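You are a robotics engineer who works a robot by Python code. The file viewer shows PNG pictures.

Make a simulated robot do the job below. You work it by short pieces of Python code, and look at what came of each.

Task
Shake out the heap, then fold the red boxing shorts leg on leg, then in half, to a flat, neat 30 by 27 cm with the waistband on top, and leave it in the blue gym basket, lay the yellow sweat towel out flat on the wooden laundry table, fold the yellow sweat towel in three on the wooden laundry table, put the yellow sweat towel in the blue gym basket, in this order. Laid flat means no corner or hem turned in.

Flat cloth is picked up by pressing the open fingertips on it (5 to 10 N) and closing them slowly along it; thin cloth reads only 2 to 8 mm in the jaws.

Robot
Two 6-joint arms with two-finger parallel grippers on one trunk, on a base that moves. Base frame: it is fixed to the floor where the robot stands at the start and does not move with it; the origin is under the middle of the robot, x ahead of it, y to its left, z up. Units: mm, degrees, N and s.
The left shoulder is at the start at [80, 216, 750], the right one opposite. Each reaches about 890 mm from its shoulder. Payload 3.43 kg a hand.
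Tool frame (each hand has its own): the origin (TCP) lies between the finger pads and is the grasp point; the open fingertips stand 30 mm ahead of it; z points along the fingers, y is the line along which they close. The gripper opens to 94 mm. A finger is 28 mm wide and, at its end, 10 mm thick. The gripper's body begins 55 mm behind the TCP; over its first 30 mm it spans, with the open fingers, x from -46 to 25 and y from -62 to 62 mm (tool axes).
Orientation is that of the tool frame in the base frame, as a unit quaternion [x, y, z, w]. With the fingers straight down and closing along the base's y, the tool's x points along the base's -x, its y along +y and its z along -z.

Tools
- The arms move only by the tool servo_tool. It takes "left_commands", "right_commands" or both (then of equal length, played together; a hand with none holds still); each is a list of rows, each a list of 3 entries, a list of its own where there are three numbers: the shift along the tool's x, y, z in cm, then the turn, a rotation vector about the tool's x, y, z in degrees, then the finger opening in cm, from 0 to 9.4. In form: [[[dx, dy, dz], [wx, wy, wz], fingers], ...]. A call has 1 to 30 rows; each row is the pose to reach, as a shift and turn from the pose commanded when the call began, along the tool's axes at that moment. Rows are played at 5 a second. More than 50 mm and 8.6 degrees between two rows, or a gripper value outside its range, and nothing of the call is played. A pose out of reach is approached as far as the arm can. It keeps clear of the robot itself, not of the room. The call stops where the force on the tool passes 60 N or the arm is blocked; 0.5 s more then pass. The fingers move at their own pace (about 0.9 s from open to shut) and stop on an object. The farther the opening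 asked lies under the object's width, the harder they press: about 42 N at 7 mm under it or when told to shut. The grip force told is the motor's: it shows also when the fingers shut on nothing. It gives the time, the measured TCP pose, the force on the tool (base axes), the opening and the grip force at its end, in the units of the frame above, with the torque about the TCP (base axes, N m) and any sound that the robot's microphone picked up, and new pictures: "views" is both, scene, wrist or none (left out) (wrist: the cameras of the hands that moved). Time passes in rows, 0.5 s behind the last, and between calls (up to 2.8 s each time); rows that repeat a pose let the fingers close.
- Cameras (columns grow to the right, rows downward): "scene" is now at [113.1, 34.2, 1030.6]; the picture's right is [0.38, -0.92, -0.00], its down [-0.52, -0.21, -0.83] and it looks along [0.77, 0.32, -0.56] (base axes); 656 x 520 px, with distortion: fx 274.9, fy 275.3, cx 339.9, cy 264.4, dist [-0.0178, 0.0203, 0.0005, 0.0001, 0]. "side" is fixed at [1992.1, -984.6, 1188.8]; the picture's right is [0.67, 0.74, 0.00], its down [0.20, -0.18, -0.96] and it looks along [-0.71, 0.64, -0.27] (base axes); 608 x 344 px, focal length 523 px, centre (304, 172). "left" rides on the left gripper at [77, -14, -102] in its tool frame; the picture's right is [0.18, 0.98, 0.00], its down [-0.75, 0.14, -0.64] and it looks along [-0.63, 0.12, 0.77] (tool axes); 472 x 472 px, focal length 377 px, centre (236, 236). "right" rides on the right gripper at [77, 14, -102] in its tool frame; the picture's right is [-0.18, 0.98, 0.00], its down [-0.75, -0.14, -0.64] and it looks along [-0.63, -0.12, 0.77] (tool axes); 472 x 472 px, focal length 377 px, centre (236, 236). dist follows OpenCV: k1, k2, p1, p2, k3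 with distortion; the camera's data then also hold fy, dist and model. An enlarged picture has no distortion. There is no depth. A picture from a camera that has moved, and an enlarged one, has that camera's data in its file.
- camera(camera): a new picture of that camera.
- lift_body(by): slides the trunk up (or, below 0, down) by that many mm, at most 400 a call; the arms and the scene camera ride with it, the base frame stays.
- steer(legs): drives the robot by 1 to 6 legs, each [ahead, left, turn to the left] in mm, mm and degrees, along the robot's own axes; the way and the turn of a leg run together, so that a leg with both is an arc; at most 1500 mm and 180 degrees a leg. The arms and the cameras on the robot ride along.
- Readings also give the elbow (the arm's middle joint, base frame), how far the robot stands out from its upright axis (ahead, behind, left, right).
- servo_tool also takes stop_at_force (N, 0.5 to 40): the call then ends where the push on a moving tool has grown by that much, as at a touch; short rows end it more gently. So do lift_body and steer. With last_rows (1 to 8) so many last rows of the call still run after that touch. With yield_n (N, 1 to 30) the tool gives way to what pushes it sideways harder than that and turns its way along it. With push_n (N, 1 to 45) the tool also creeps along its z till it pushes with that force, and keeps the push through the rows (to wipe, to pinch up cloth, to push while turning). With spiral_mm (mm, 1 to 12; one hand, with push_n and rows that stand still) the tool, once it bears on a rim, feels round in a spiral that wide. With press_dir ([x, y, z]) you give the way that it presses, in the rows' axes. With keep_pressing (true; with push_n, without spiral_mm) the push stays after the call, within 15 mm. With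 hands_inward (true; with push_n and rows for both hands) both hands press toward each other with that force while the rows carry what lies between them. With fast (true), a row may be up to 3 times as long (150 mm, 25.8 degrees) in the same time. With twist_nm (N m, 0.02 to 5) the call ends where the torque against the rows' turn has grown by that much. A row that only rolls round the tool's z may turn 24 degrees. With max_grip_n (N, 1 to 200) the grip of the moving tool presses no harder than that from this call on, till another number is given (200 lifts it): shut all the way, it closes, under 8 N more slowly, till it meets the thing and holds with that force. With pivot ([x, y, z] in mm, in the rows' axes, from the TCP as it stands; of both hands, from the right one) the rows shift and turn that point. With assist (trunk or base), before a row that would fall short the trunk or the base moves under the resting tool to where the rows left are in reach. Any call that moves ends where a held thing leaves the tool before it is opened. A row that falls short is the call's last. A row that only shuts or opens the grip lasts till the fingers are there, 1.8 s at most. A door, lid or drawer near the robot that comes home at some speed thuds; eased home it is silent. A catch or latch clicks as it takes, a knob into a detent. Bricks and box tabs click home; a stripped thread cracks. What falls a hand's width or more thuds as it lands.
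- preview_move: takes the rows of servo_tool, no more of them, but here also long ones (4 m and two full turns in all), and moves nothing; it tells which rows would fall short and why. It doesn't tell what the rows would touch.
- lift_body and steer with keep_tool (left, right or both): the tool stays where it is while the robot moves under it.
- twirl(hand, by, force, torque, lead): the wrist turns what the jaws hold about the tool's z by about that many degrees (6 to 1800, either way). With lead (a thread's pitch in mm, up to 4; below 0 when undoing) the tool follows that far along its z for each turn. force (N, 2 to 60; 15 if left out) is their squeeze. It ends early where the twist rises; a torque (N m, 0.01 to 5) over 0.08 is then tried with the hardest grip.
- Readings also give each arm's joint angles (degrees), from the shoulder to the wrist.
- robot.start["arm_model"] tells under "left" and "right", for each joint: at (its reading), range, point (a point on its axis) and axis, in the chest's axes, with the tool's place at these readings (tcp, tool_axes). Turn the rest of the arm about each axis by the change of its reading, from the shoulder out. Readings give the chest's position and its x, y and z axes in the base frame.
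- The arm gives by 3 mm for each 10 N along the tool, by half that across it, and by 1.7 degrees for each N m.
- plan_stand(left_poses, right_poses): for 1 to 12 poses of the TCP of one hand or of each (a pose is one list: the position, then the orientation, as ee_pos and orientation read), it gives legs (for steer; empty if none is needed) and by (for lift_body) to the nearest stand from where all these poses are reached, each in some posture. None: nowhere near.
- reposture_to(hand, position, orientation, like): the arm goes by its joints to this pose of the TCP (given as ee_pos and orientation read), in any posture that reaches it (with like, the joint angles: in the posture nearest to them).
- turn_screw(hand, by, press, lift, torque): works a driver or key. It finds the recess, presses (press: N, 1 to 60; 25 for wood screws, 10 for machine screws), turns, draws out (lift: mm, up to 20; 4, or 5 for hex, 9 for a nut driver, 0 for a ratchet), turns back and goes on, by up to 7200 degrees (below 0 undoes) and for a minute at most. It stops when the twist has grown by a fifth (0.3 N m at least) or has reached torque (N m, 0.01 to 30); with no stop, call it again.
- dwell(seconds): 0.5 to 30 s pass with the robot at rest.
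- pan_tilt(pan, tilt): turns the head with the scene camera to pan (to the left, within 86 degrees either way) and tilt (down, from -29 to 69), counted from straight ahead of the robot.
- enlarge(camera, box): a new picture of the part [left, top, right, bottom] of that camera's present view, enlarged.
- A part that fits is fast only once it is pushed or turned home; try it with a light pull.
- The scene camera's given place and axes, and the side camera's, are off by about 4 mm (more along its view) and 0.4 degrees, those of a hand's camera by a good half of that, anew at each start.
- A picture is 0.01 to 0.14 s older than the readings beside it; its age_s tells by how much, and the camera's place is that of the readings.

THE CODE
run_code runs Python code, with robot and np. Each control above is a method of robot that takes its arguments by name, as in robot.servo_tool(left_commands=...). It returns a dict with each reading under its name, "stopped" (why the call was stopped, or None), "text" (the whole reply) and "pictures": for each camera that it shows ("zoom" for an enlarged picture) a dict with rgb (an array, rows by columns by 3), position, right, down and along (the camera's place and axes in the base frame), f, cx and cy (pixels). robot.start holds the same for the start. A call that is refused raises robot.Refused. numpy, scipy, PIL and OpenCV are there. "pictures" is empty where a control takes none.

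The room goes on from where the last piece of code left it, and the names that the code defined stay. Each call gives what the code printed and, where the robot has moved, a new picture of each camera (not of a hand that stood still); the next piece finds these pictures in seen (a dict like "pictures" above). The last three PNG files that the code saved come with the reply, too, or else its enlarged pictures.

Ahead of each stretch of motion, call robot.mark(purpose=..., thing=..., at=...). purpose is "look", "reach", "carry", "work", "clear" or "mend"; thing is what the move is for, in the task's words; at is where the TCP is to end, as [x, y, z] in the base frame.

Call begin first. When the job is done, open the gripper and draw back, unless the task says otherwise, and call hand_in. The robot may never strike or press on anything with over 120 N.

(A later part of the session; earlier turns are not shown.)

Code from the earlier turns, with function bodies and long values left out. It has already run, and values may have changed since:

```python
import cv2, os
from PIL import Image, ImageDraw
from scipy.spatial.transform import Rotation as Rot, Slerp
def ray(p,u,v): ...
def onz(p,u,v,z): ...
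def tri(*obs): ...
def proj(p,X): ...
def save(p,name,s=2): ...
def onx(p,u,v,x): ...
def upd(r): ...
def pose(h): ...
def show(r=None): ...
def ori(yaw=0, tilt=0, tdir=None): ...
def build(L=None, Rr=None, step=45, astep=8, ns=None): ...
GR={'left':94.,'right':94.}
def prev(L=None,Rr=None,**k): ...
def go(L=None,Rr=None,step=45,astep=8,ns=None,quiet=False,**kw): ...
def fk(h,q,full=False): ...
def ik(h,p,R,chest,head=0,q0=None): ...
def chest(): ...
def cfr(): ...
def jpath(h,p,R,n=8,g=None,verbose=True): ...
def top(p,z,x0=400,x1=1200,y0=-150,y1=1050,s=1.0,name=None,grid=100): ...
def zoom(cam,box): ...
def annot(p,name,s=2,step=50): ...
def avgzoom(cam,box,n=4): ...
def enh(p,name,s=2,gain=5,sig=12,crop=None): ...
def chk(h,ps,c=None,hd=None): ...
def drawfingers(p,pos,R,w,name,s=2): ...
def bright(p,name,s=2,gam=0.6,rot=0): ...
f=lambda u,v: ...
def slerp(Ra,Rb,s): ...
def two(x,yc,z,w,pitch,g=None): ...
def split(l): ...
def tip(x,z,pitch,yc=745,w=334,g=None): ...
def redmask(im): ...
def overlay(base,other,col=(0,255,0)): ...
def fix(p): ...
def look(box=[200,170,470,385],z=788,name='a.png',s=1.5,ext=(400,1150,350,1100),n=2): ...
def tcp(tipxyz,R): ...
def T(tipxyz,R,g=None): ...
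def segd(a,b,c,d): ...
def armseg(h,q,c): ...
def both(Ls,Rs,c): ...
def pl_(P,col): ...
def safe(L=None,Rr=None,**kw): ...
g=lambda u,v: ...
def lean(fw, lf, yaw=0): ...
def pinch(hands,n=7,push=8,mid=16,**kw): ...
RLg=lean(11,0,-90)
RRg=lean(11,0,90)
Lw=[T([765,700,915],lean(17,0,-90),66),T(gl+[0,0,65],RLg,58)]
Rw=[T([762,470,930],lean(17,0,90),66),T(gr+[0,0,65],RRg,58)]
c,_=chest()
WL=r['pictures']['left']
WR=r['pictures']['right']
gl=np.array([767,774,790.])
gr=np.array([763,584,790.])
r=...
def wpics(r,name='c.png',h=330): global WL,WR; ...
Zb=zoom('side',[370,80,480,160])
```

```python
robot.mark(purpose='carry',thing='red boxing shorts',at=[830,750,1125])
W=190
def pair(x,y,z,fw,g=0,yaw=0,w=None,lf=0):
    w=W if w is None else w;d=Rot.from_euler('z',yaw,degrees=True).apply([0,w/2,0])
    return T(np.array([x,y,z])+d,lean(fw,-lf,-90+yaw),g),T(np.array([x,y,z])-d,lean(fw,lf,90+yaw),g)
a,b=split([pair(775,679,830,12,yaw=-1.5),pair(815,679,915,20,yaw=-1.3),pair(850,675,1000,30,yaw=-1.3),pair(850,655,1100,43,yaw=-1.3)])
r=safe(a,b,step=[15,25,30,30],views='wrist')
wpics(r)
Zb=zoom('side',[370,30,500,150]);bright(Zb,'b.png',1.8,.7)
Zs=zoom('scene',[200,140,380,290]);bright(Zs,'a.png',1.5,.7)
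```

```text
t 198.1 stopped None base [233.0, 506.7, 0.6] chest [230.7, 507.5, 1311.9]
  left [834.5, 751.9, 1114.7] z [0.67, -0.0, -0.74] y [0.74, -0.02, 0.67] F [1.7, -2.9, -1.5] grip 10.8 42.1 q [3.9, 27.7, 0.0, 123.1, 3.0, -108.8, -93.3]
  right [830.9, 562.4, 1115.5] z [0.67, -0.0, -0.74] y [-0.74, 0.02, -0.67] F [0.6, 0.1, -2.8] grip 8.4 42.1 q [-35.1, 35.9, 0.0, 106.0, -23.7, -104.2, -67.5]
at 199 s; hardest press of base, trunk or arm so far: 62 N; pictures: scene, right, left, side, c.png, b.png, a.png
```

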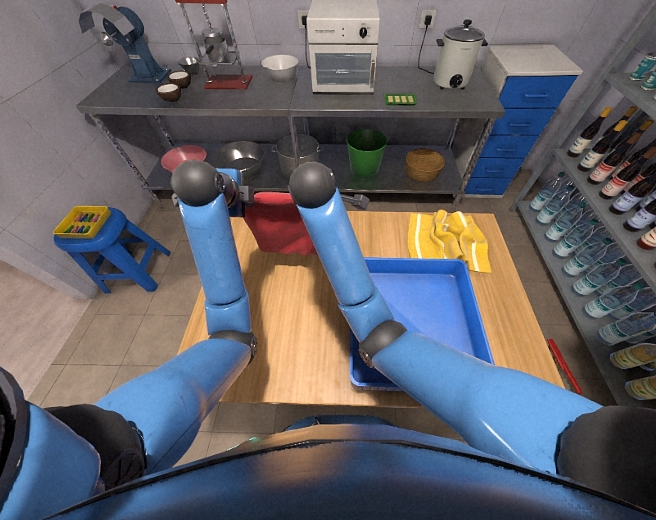

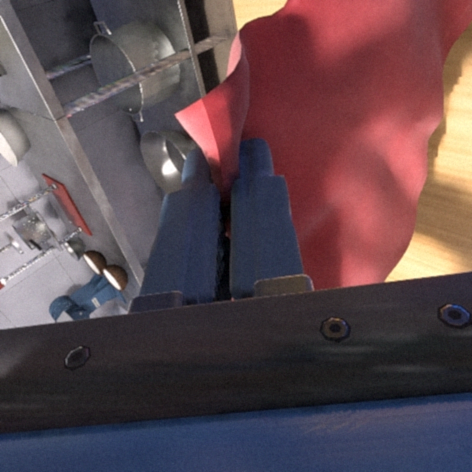

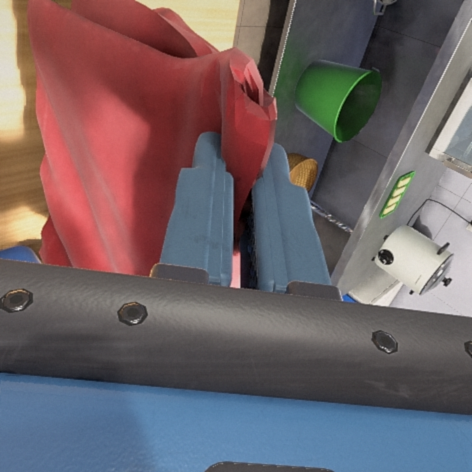

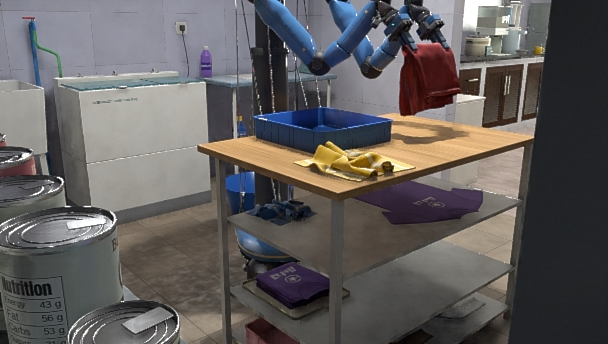

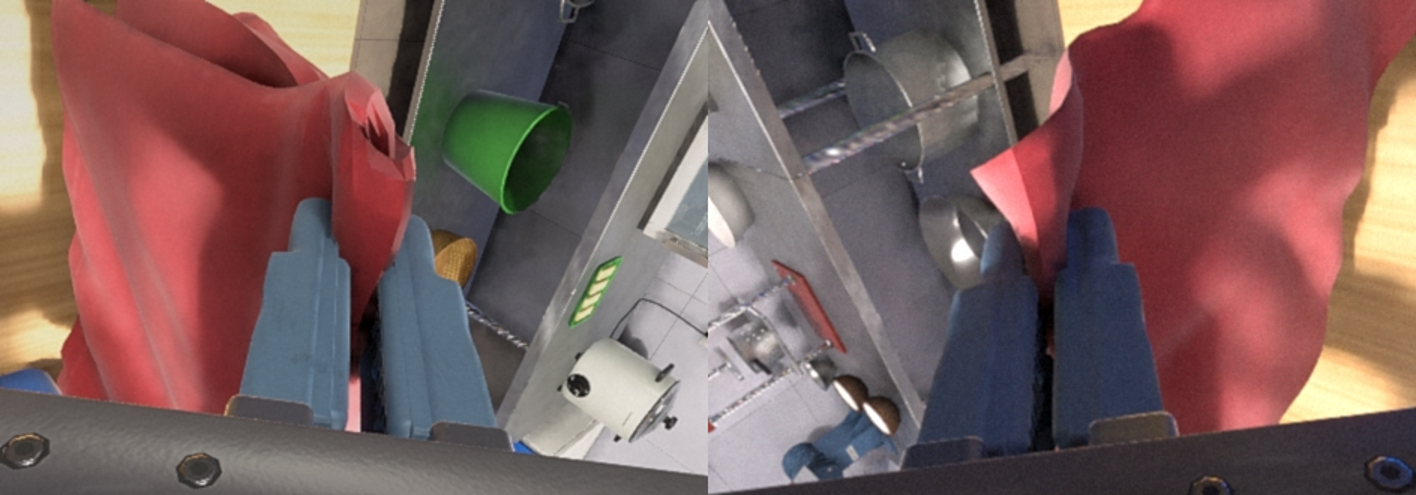

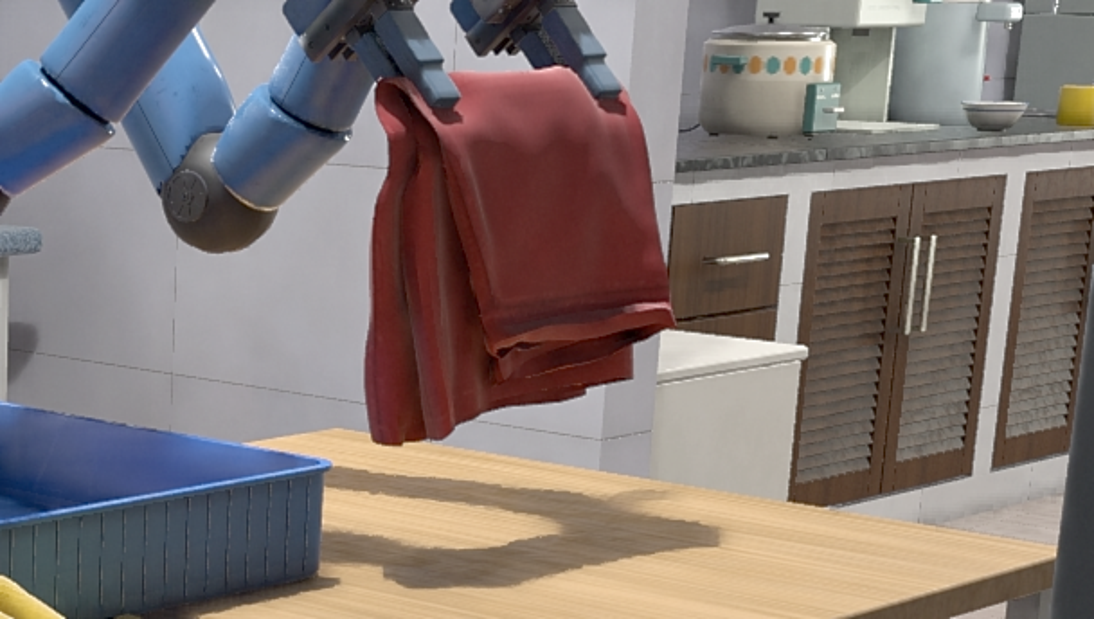

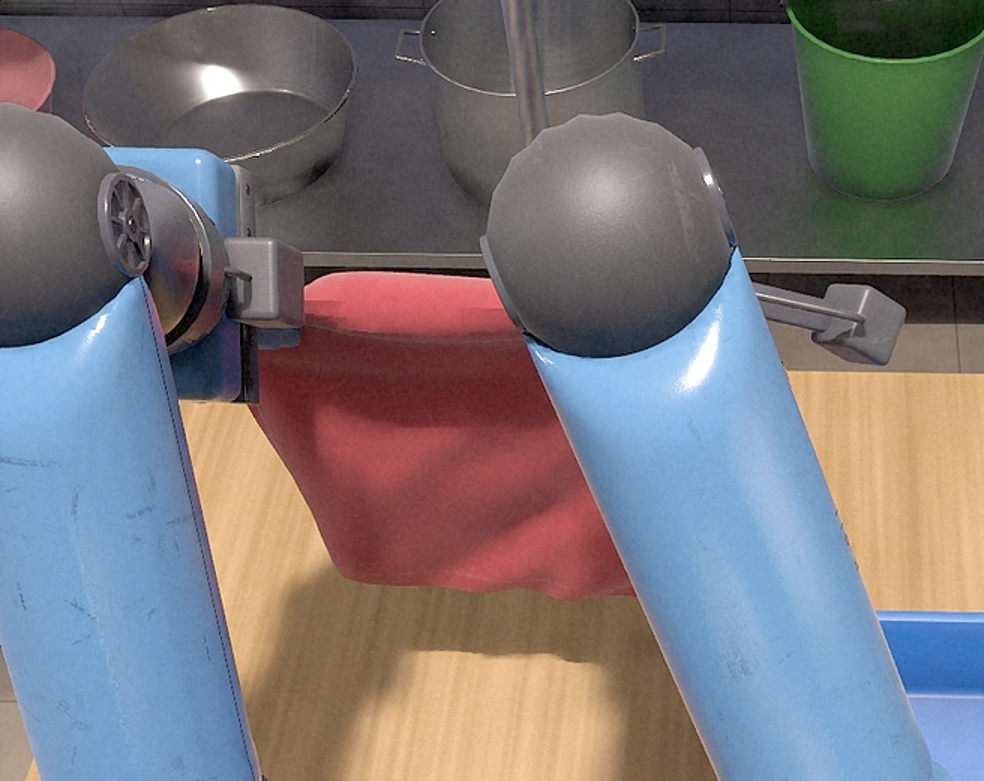

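```python
robot.mark(purpose='carry',thing='red boxing shorts',at=[572,420,842])
a,b=split([pair(830,560,1118,47,yaw=-1.3),pair(800,400,1118,49,yaw=-1.3),pair(795,328,1090,46,yaw=-1.3),pair(795,322,1025,36,yaw=-1.3)])
r=safe(a,b,step=[35,35,25,25]);assert not r['stopped']
a,b=split([pair(778,322,992,32,yaw=-1.3),pair(700,324,915,22,yaw=-1.3),pair(620,325,842,13,yaw=-1.3),pair(578,326,812,9,yaw=-1.3)])
r=safe(a,b,step=[15,22,22,15],views='wrist')
wpics(r)
Zt=look([340,240,520,400],name='a.png',z=797,ext=(430,900,80,550),s=2)
Zb=zoom('side',[250,60,400,160]);bright(Zb,'b.png',1.8,.7)
```

```text
t 202.2 stopped None base [233.0, 506.7, 0.6] chest [231.5, 506.8, 1311.9]
  left [781.1, 415.7, 1048.3] z [0.59, 0.0, -0.81] y [0.81, -0.02, 0.59] F [1.2, -3.1, -0.7] grip 10.8 42.1 q [-41.6, 30.3, 0.0, 104.4, -23.9, -104.8, -62.2]
  right [774.9, 226.3, 1049.0] z [0.59, -0.01, -0.81] y [-0.81, 0.03, -0.59] F [1.6, 1.3, -2.0] grip 8.4 41.5 q [10.9, 16.2, 0.0, 129.3, 6.3, -109.4, -95.1]
t 206.1 stopped None base [232.9, 506.7, 0.6] chest [230.6, 507.5, 1312.0]
  left [576.0, 422.1, 841.7] z [0.16, -0.0, -0.99] y [0.99, -0.02, 0.16] F [2.2, -2.9, 1.0] grip 10.4 42.0 q [-52.5, 5.7, 0.0, 107.1, -7.7, -106.6, -41.6]
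  right [569.0, 232.0, 844.0] z [0.15, -0.0, -0.99] y [-0.99, 0.02, -0.15] F [1.3, 3.1, -2.4] grip 8.0 42.4 q [15.1, -17.4, 0.0, 130.7, 2.2, -104.6, -102.9]
at 206 s; hardest press of base, trunk or arm so far: 62 N; pictures: scene, right, left, side, c.png, a.png, b.png
```

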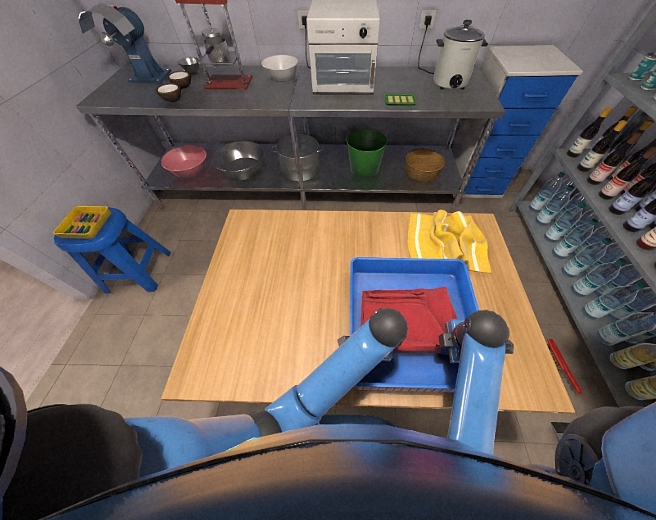

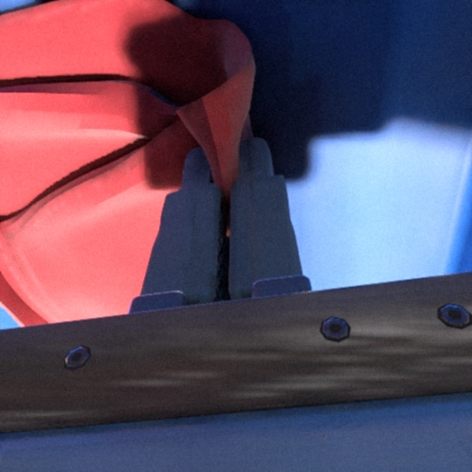

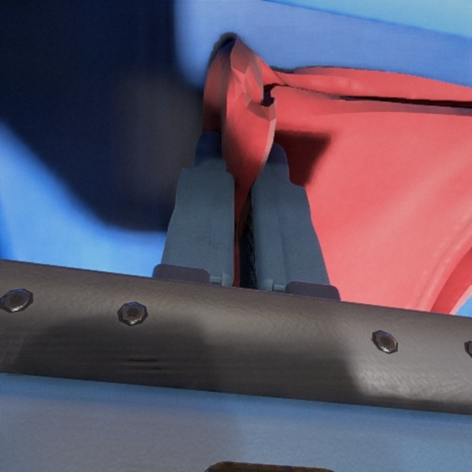

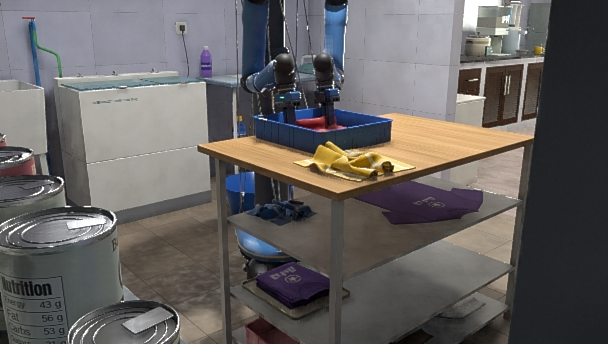

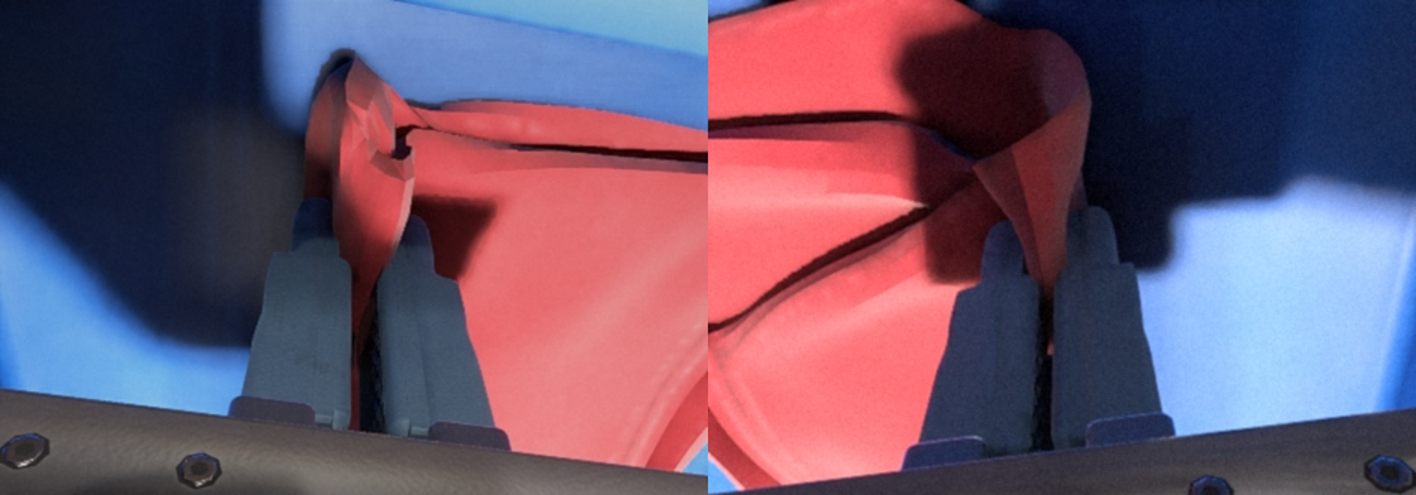

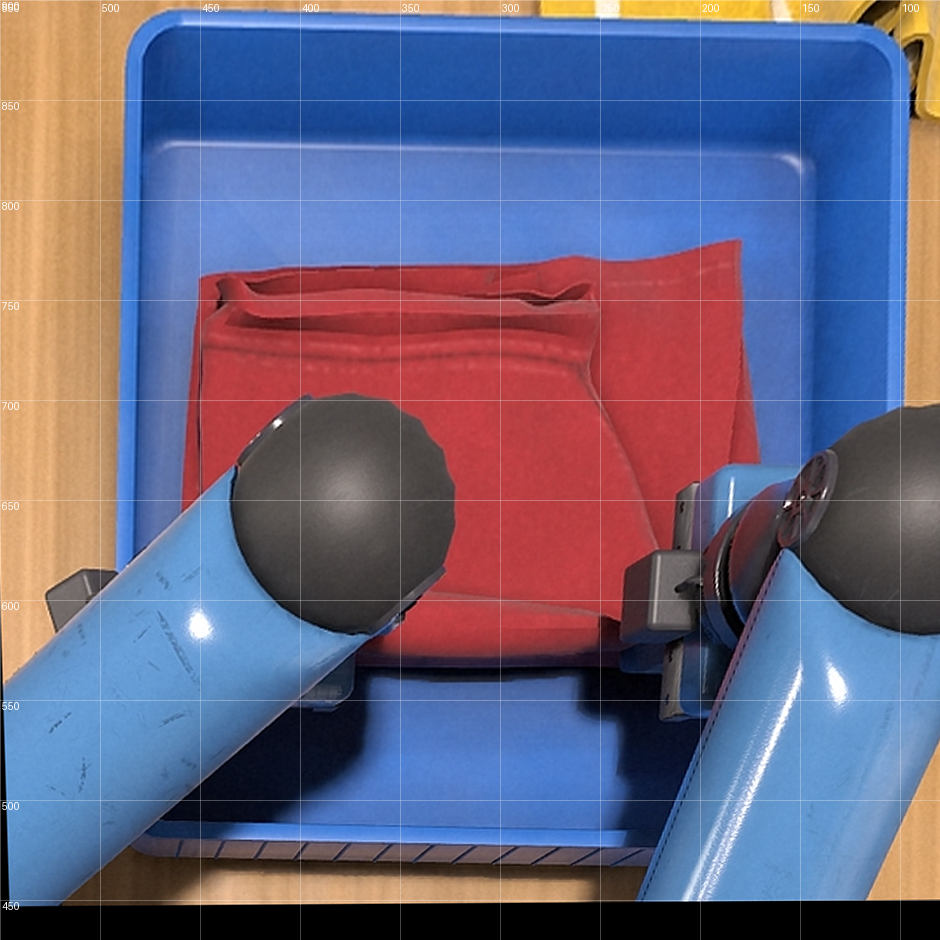

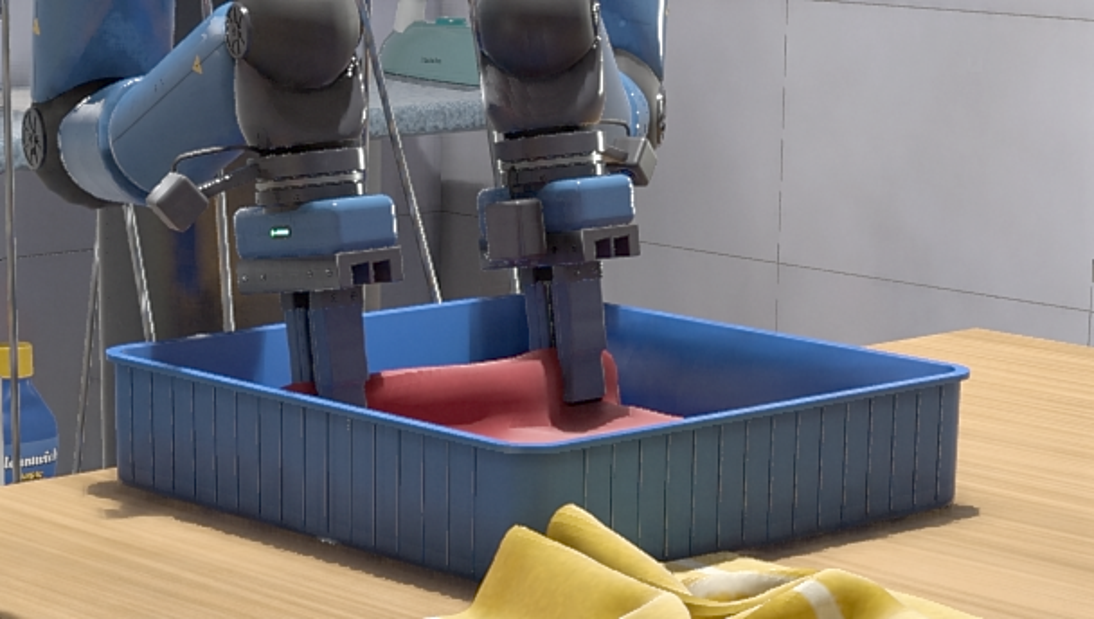

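```python
robot.mark(purpose='clear',thing='red boxing shorts',at=[560,480,960])
a,b=split([pair(574,326,810,7,0,-1.3),pair(553,326,810,6,54,-1.3),pair(532,327,813,6,54,-1.3),pair(530,327,850,12,54,-1.3),pair(560,327,905,22,54,-1.3,w=240)])
r=safe(a,b,step=[8,8,8,18,30],ns=[1,4,0,0,0],views='wrist')
wpics(r)
Zt=look([340,240,520,400],name='a.png',z=797,ext=(430,900,80,550),s=2)
```

```text
Traceback (most recent call last):
  File "code62", line 4, in <module>
    r=safe(a,b,step=[8,8,8,18,30],ns=[1,4,0,0,0],views='wrist')
  File "code38", line 10, in safe
    if not t.startswith('every'): raise RuntimeError(t)
                                  ^^^^^^^^^^^^^^^^^^^^^
RuntimeError: left hand would fall short: row 9, 10, 11, 12, 13, 14 (row 9: the arm would meet the robot's body; short by 9.0 mm and 2.0 degrees; the last pose is in reach with the trunk moved by 50.0 mm; with assist the robot looks for a place from which the rows are in reach)
right hand would fall short: row 12, 13, 14 (row 12: the arm would meet the robot's body; short by 16.0 mm and 2.0 degrees; no clear posture reaches the last pose from here; it does with the base 0.0 mm ahead and 100.0 to the left; it does with the tool turned by [-28.0, 1.0, -11.0] degrees about the base axes; with assist the robot looks for a place from which the rows are in reach)
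at 206 s; hardest press of base, trunk or arm so far: 62 N; pictures: scene, side
```

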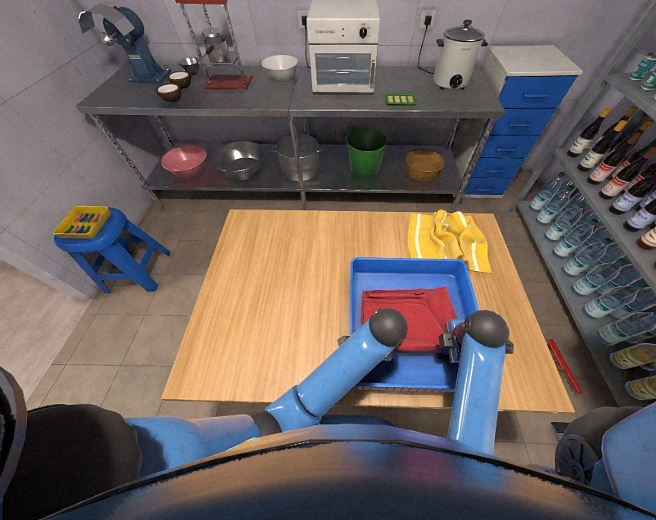

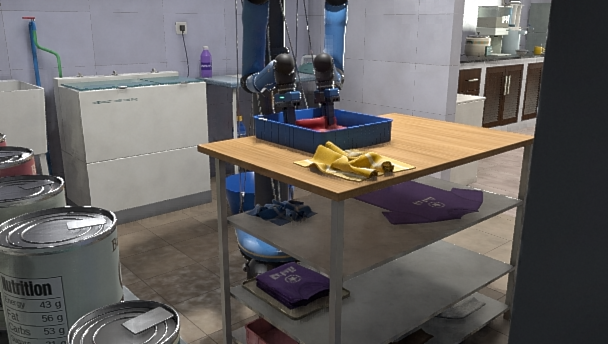

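```python
a,b=split([pair(574,326,810,7,0,-1.3),pair(553,326,810,5,54,-1.3),pair(535,327,812,3,54,-1.3),pair(543,327,843,7,54,-1.3),pair(610,332,905,18,54,-1.3,w=250)])
r=safe(a,b,step=[8,8,8,16,30],ns=[1,4,0,0,0],views='wrist')
wpics(r)
Zt=look([340,240,520,400],name='a.png',z=797,ext=(430,900,80,550),s=2)
```

```text
Traceback (most recent call last):
  File "code63", line 3, in <module>
    r=safe(a,b,step=[8,8,8,16,30],ns=[1,4,0,0,0],views='wrist')
  File "code38", line 10, in safe
    if not t.startswith('every'): raise RuntimeError(t)
                                  ^^^^^^^^^^^^^^^^^^^^^
RuntimeError: left hand would fall short: row 12, 13, 14 (row 12: joint 5 at its end (1 is at the shoulder); short by 24.0 mm and 3.0 degrees; the last pose is in reach with the trunk moved by 50.0 mm; with assist the robot looks for a place from which the rows are in reach)
at 206 s; hardest press of base, trunk or arm so far: 62 N; pictures: scene, side
```

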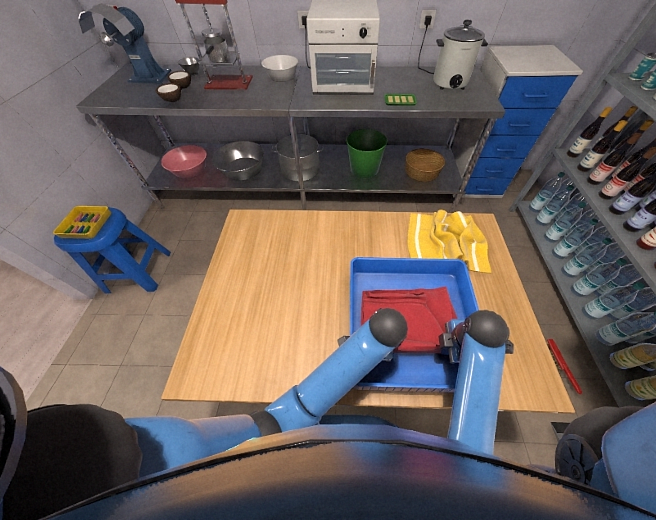

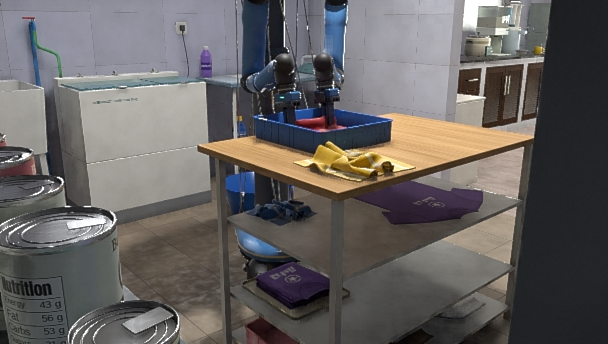

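```python
a,b=split([pair(574,326,810,7,0,-1.3),pair(553,326,810,5,54,-1.3),pair(535,327,812,3,54,-1.3),pair(543,327,843,7,54,-1.3),pair(610,332,905,18,54,-1.3,w=250)])
a[3]=T([546,422,843],lean(6,-9,-91.3),54);a[4]=T([620,520,910],lean(18,-14,-91.3),54)
b[3]=T([541,232,843],lean(7,0,88.7),54);b[4]=T([620,180,915],lean(21,0,88.7),54)
r=safe(a,b,step=[8,8,8,16,30],ns=[1,4,0,0,0],views='wrist')
wpics(r)
Zt=look([340,240,520,400],name='a.png',z=797,ext=(430,900,80,550),s=2)
```

```text
t 209.6 stopped None base [233.0, 506.7, 0.6] chest [230.8, 507.7, 1311.9]
  left [611.3, 527.6, 937.8] z [0.3, -0.24, -0.92] y [0.95, 0.01, 0.3] F [1.5, 0.5, -1.2] grip 54.4 0.0 q [-31.6, -3.1, 0.0, 133.9, 3.1, -108.5, -58.7]
  right [609.9, 179.0, 943.1] z [0.35, 0.0, -0.93] y [-0.93, 0.02, -0.35] F [1.6, -0.6, -2.0] grip 54.4 0.0 q [27.1, -6.8, 0.0, 139.3, 10.3, -113.6, -110.1]
at 210 s; hardest press of base, trunk or arm so far: 62 N; pictures: scene, right, left, side, c.png, a.png
```

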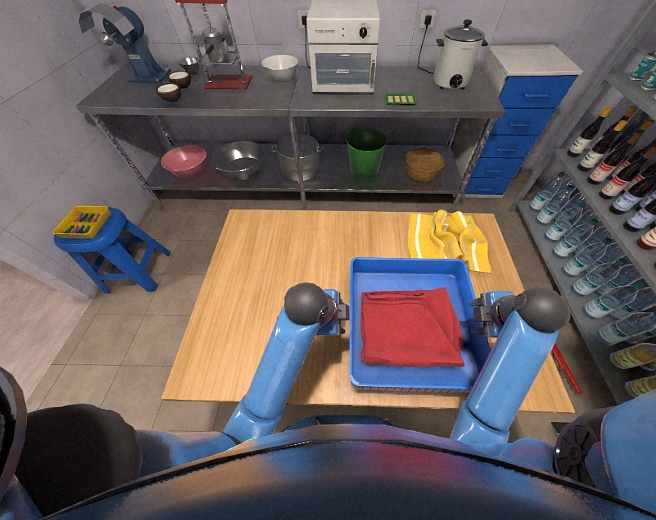

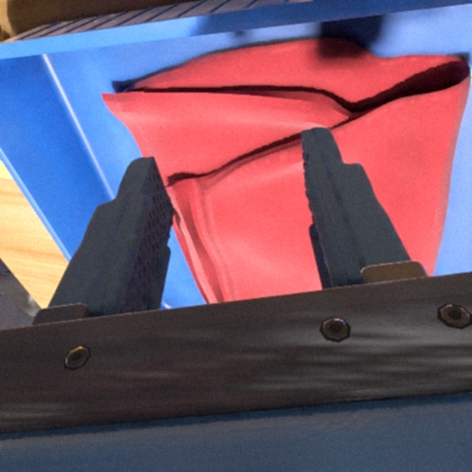

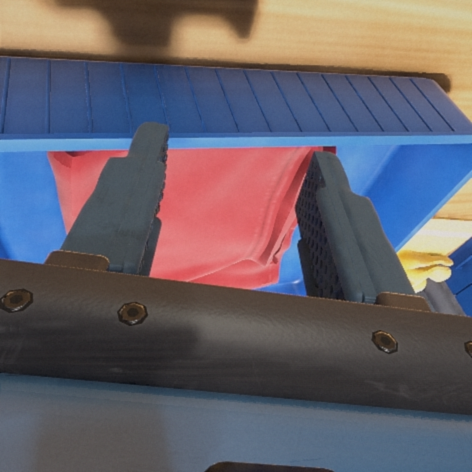

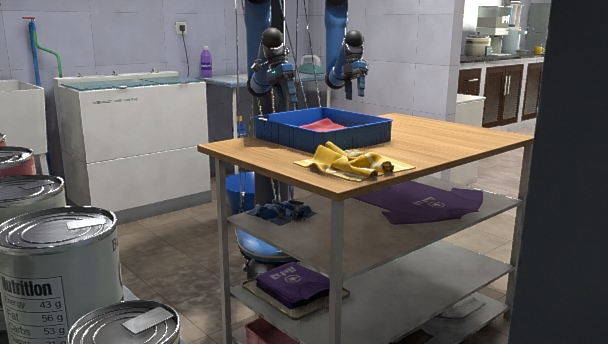

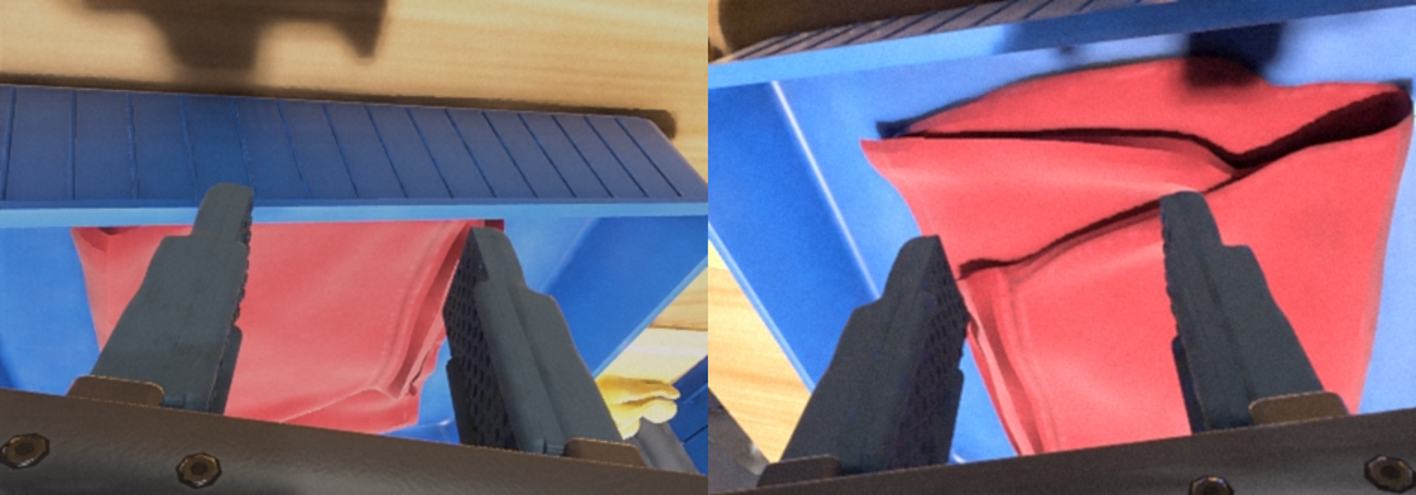

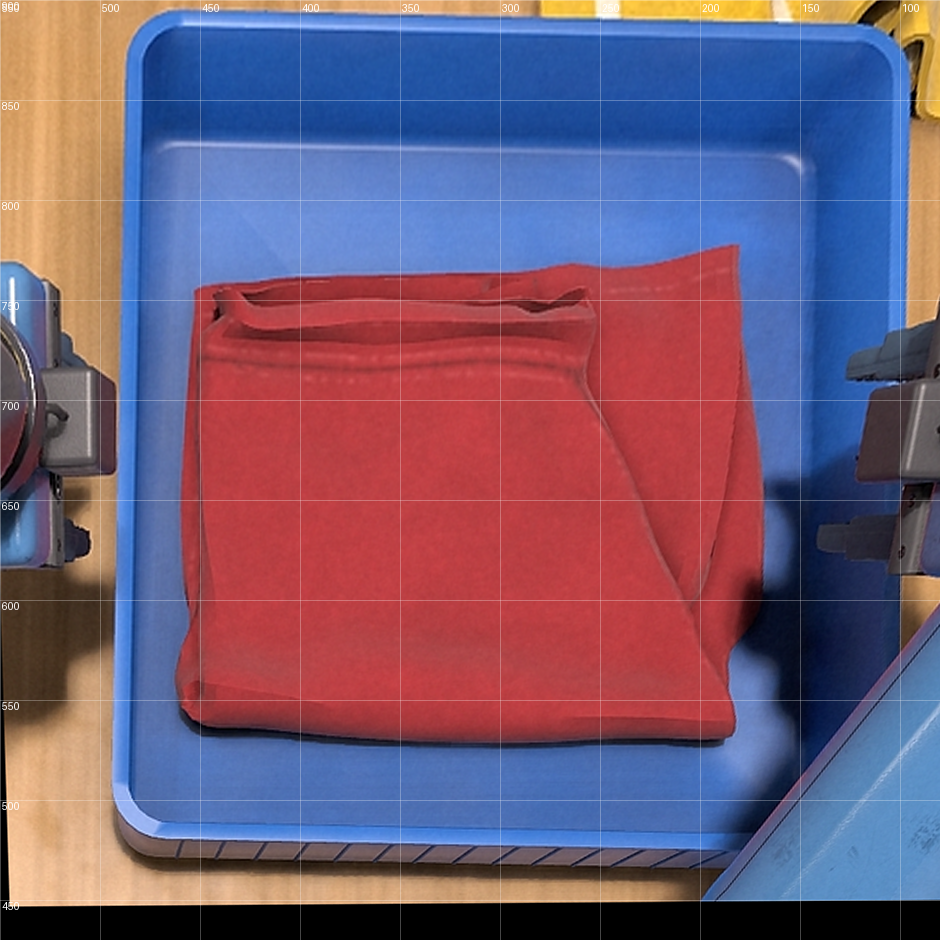

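```python
Zb=avgzoom('side',[290,105,360,145]);bright(Zb,'b.png',1.8,.7)
Zs=fix(avgzoom('scene',[350,280,475,380]));bright(Zs,'a.png',1.8,.7)
Zy=fix(avgzoom('scene',[395,195,505,283]));bright(Zy,'c.png',1.8,1.0)
```

```text
at 210 s; hardest press of base, trunk or arm so far: 62 N; pictures: b.png, a.png, c.png
```

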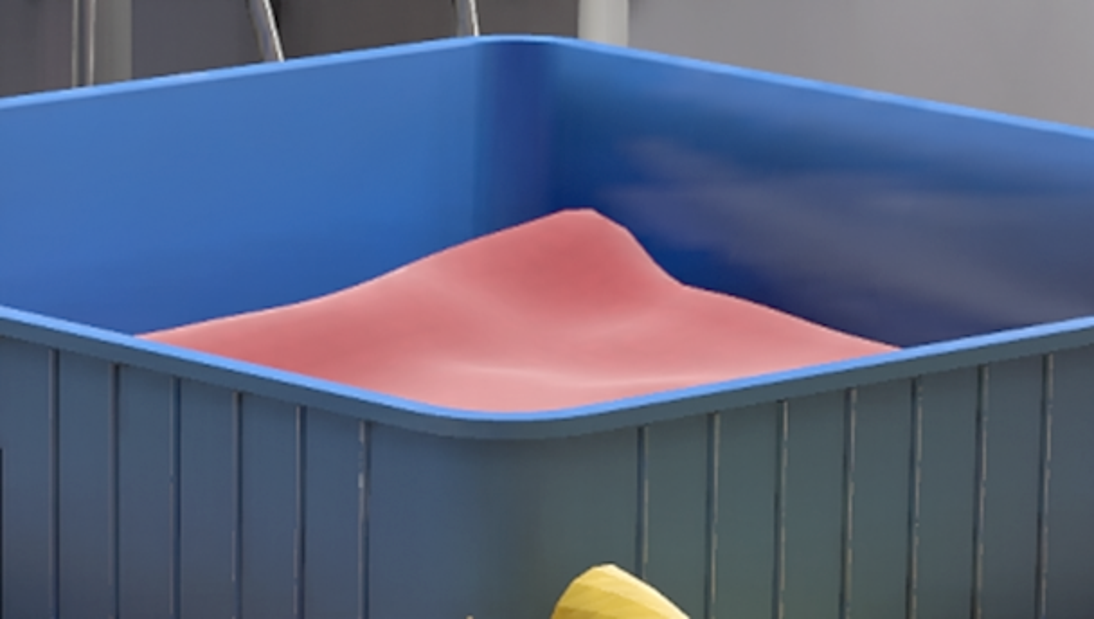

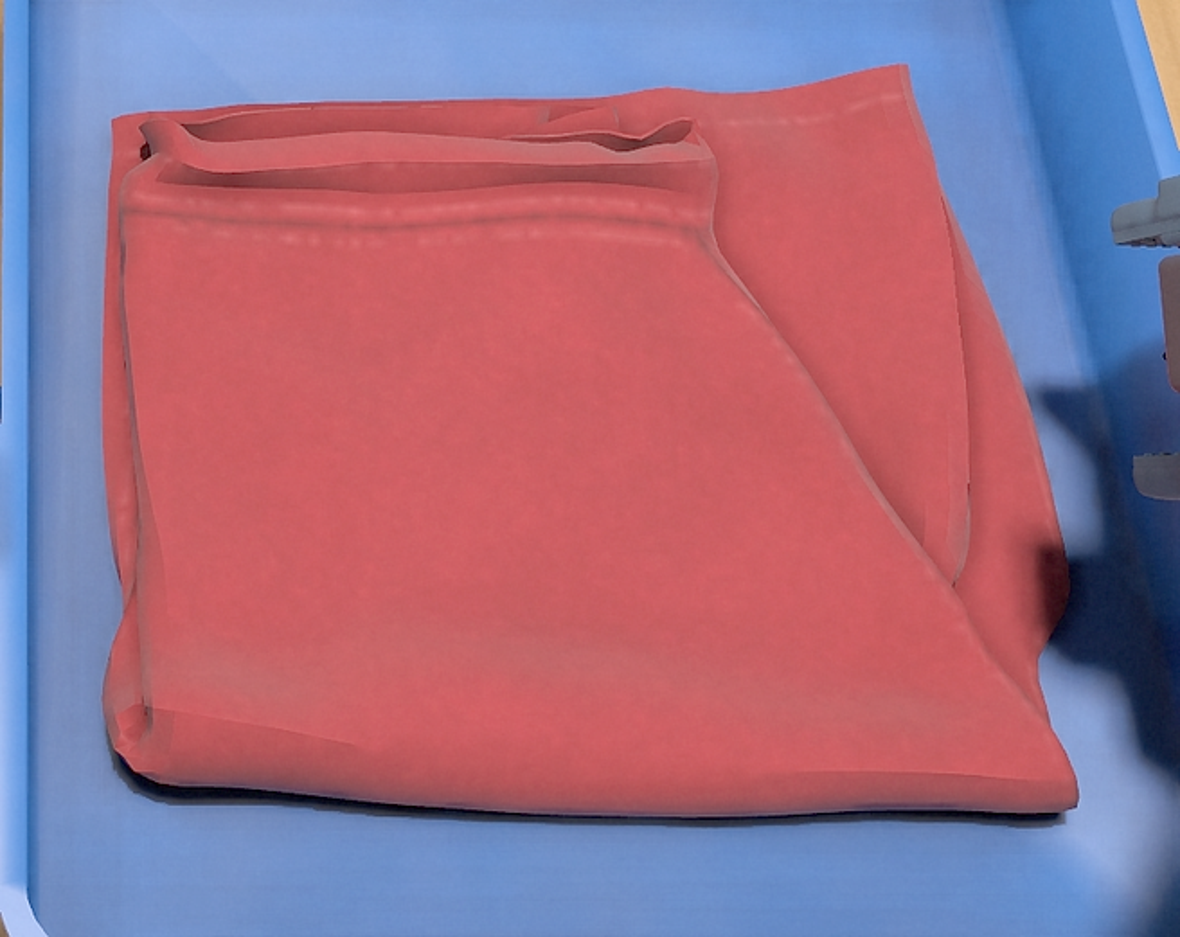

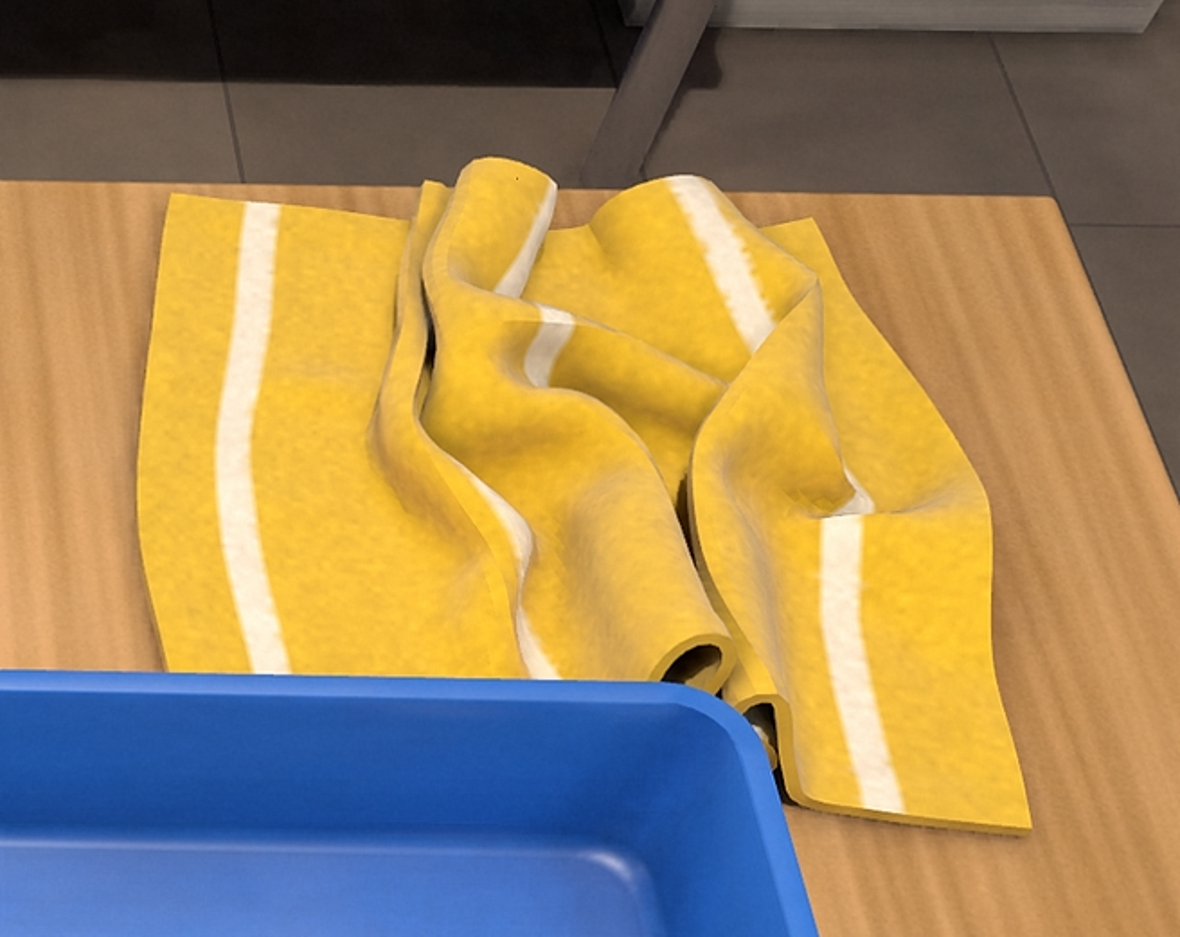

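```python
robot.mark(purpose='work',thing='red boxing shorts',at=[556,440,832])
Rp=lean(4,-6,-91)
r=safe([T([580,465,890],lean(12,-12,-91),26),T([556,440,838],Rp,14)],step=30)
r=safe([T([556,440,797],Rp,14)],step=8,stop_at_force=9)
robot.mark(purpose='clear',thing='red boxing shorts',at=[620,640,960])
r=safe([T([558,440,850],lean(6,-10,-91),20),T([590,490,900],lean(16,-14,-85),40),T([600,700,935],lean(26,0,-45),70)],step=[20,30,40])
Zb=avgzoom('side',[290,105,360,145]);bright(Zb,'b.png',1.8,.7)
Zt=look([340,240,520,400],name='a.png',z=797,ext=(430,900,80,550),s=2)
```

```text
t 211.6 stopped None base [232.9, 506.7, 0.6] chest [230.6, 507.6, 1311.9]
  left [555.0, 442.6, 867.3] z [0.08, -0.1, -0.99] y [1.0, -0.0, 0.08] F [1.4, 0.2, 1.3] grip 14.0 0.0 q [-48.9, 2.1, 0.0, 116.5, 0.5, -111.2, -41.6]
  right [609.8, 178.6, 942.9] z [0.35, 0.0, -0.93] y [-0.93, 0.02, -0.35] F [1.1, -0.2, -1.9] grip 54.4 0.0 q [27.1, -6.8, 0.0, 139.3, 10.2, -113.5, -110.1]
t 213.6 stopped None base [233.0, 506.7, 0.6] chest [230.5, 507.6, 1312.0]
  left [554.6, 443.2, 827.4] z [0.06, -0.1, -0.99] y [1.0, -0.02, 0.06] F [2.1, 1.2, 3.5] grip 14.4 0.3 q [-48.4, 0.3, 0.0, 111.0, 1.4, -104.6, -42.8]
  right [609.9, 178.6, 942.6] z [0.35, 0.0, -0.93] y [-0.93, 0.02, -0.35] F [1.1, -0.4, -1.8] grip 54.4 0.2 q [27.1, -6.8, 0.0, 139.2, 10.2, -113.5, -110.1]
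Traceback (most recent call last):
  File "code66", line 7, in <module>
    r=safe([T([558,440,850],lean(6,-10,-91),20),T([590,490,900],lean(16,-14,-85),40),T([600,700,935],lean(26,0,-45),70)],step=[20,30,40])
  File "code38", line 10, in safe
    if not t.startswith('every'): raise RuntimeError(t)
                                  ^^^^^^^^^^^^^^^^^^^^^
RuntimeError: left hand would fall short: row 11, 12 (row 11: joint 3 at its end (1 is at the shoulder); short by 29.0 mm and 6.0 degrees; the last pose is in reach with the trunk moved by 50.0 mm; with assist the robot looks for a place from which the rows are in reach)
at 214 s; hardest press of base, trunk or arm so far: 62 N; pictures: scene, left, side
```

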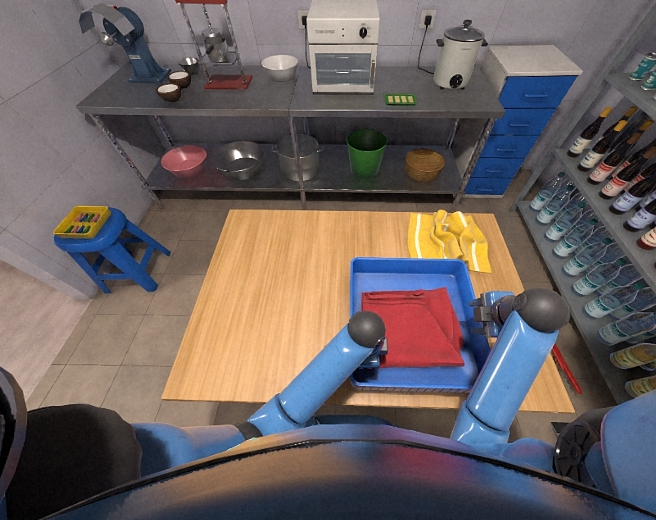

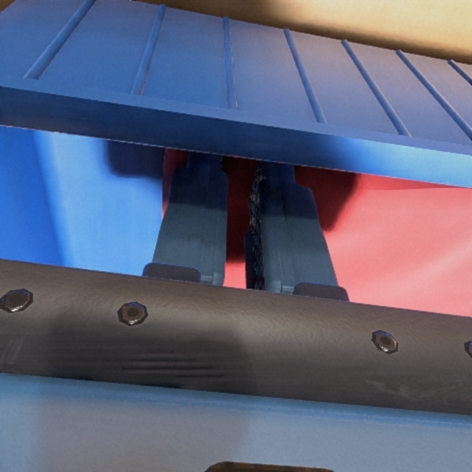

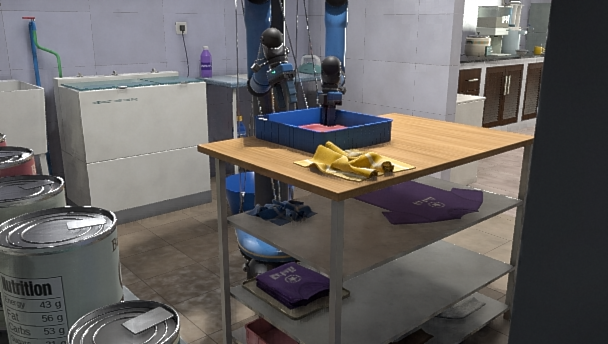

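```python
r=safe([T([558,440,850],lean(6,-10,-91),20),T([590,490,900],lean(16,-14,-85),40),T([630,720,915],lean(24,0,-45),70)],step=[20,30,40])
Zb=avgzoom('side',[290,105,360,145]);bright(Zb,'b.png',1.8,.7)
Zt=look([340,240,520,400],name='a.png',z=797,ext=(430,900,80,550),s=2)
```

```text
t 216.6 stopped None base [233.0, 506.7, 0.6] chest [230.5, 507.5, 1311.9]
  left [615.9, 720.9, 940.6] z [0.41, -0.0, -0.91] y [0.64, 0.71, 0.29] F [2.0, -1.5, 0.0] grip 70.4 0.1 q [-0.7, -12.8, 0.0, 143.1, 0.1, -106.1, -44.3]
  right [609.9, 178.5, 942.6] z [0.35, 0.0, -0.93] y [-0.93, 0.02, -0.35] F [0.6, -0.1, -1.6] grip 54.4 0.0 q [27.1, -6.8, 0.0, 139.2, 10.2, -113.5, -110.1]
at 217 s; hardest press of base, trunk or arm so far: 62 N; pictures: scene, left, side, b.png, a.png
```

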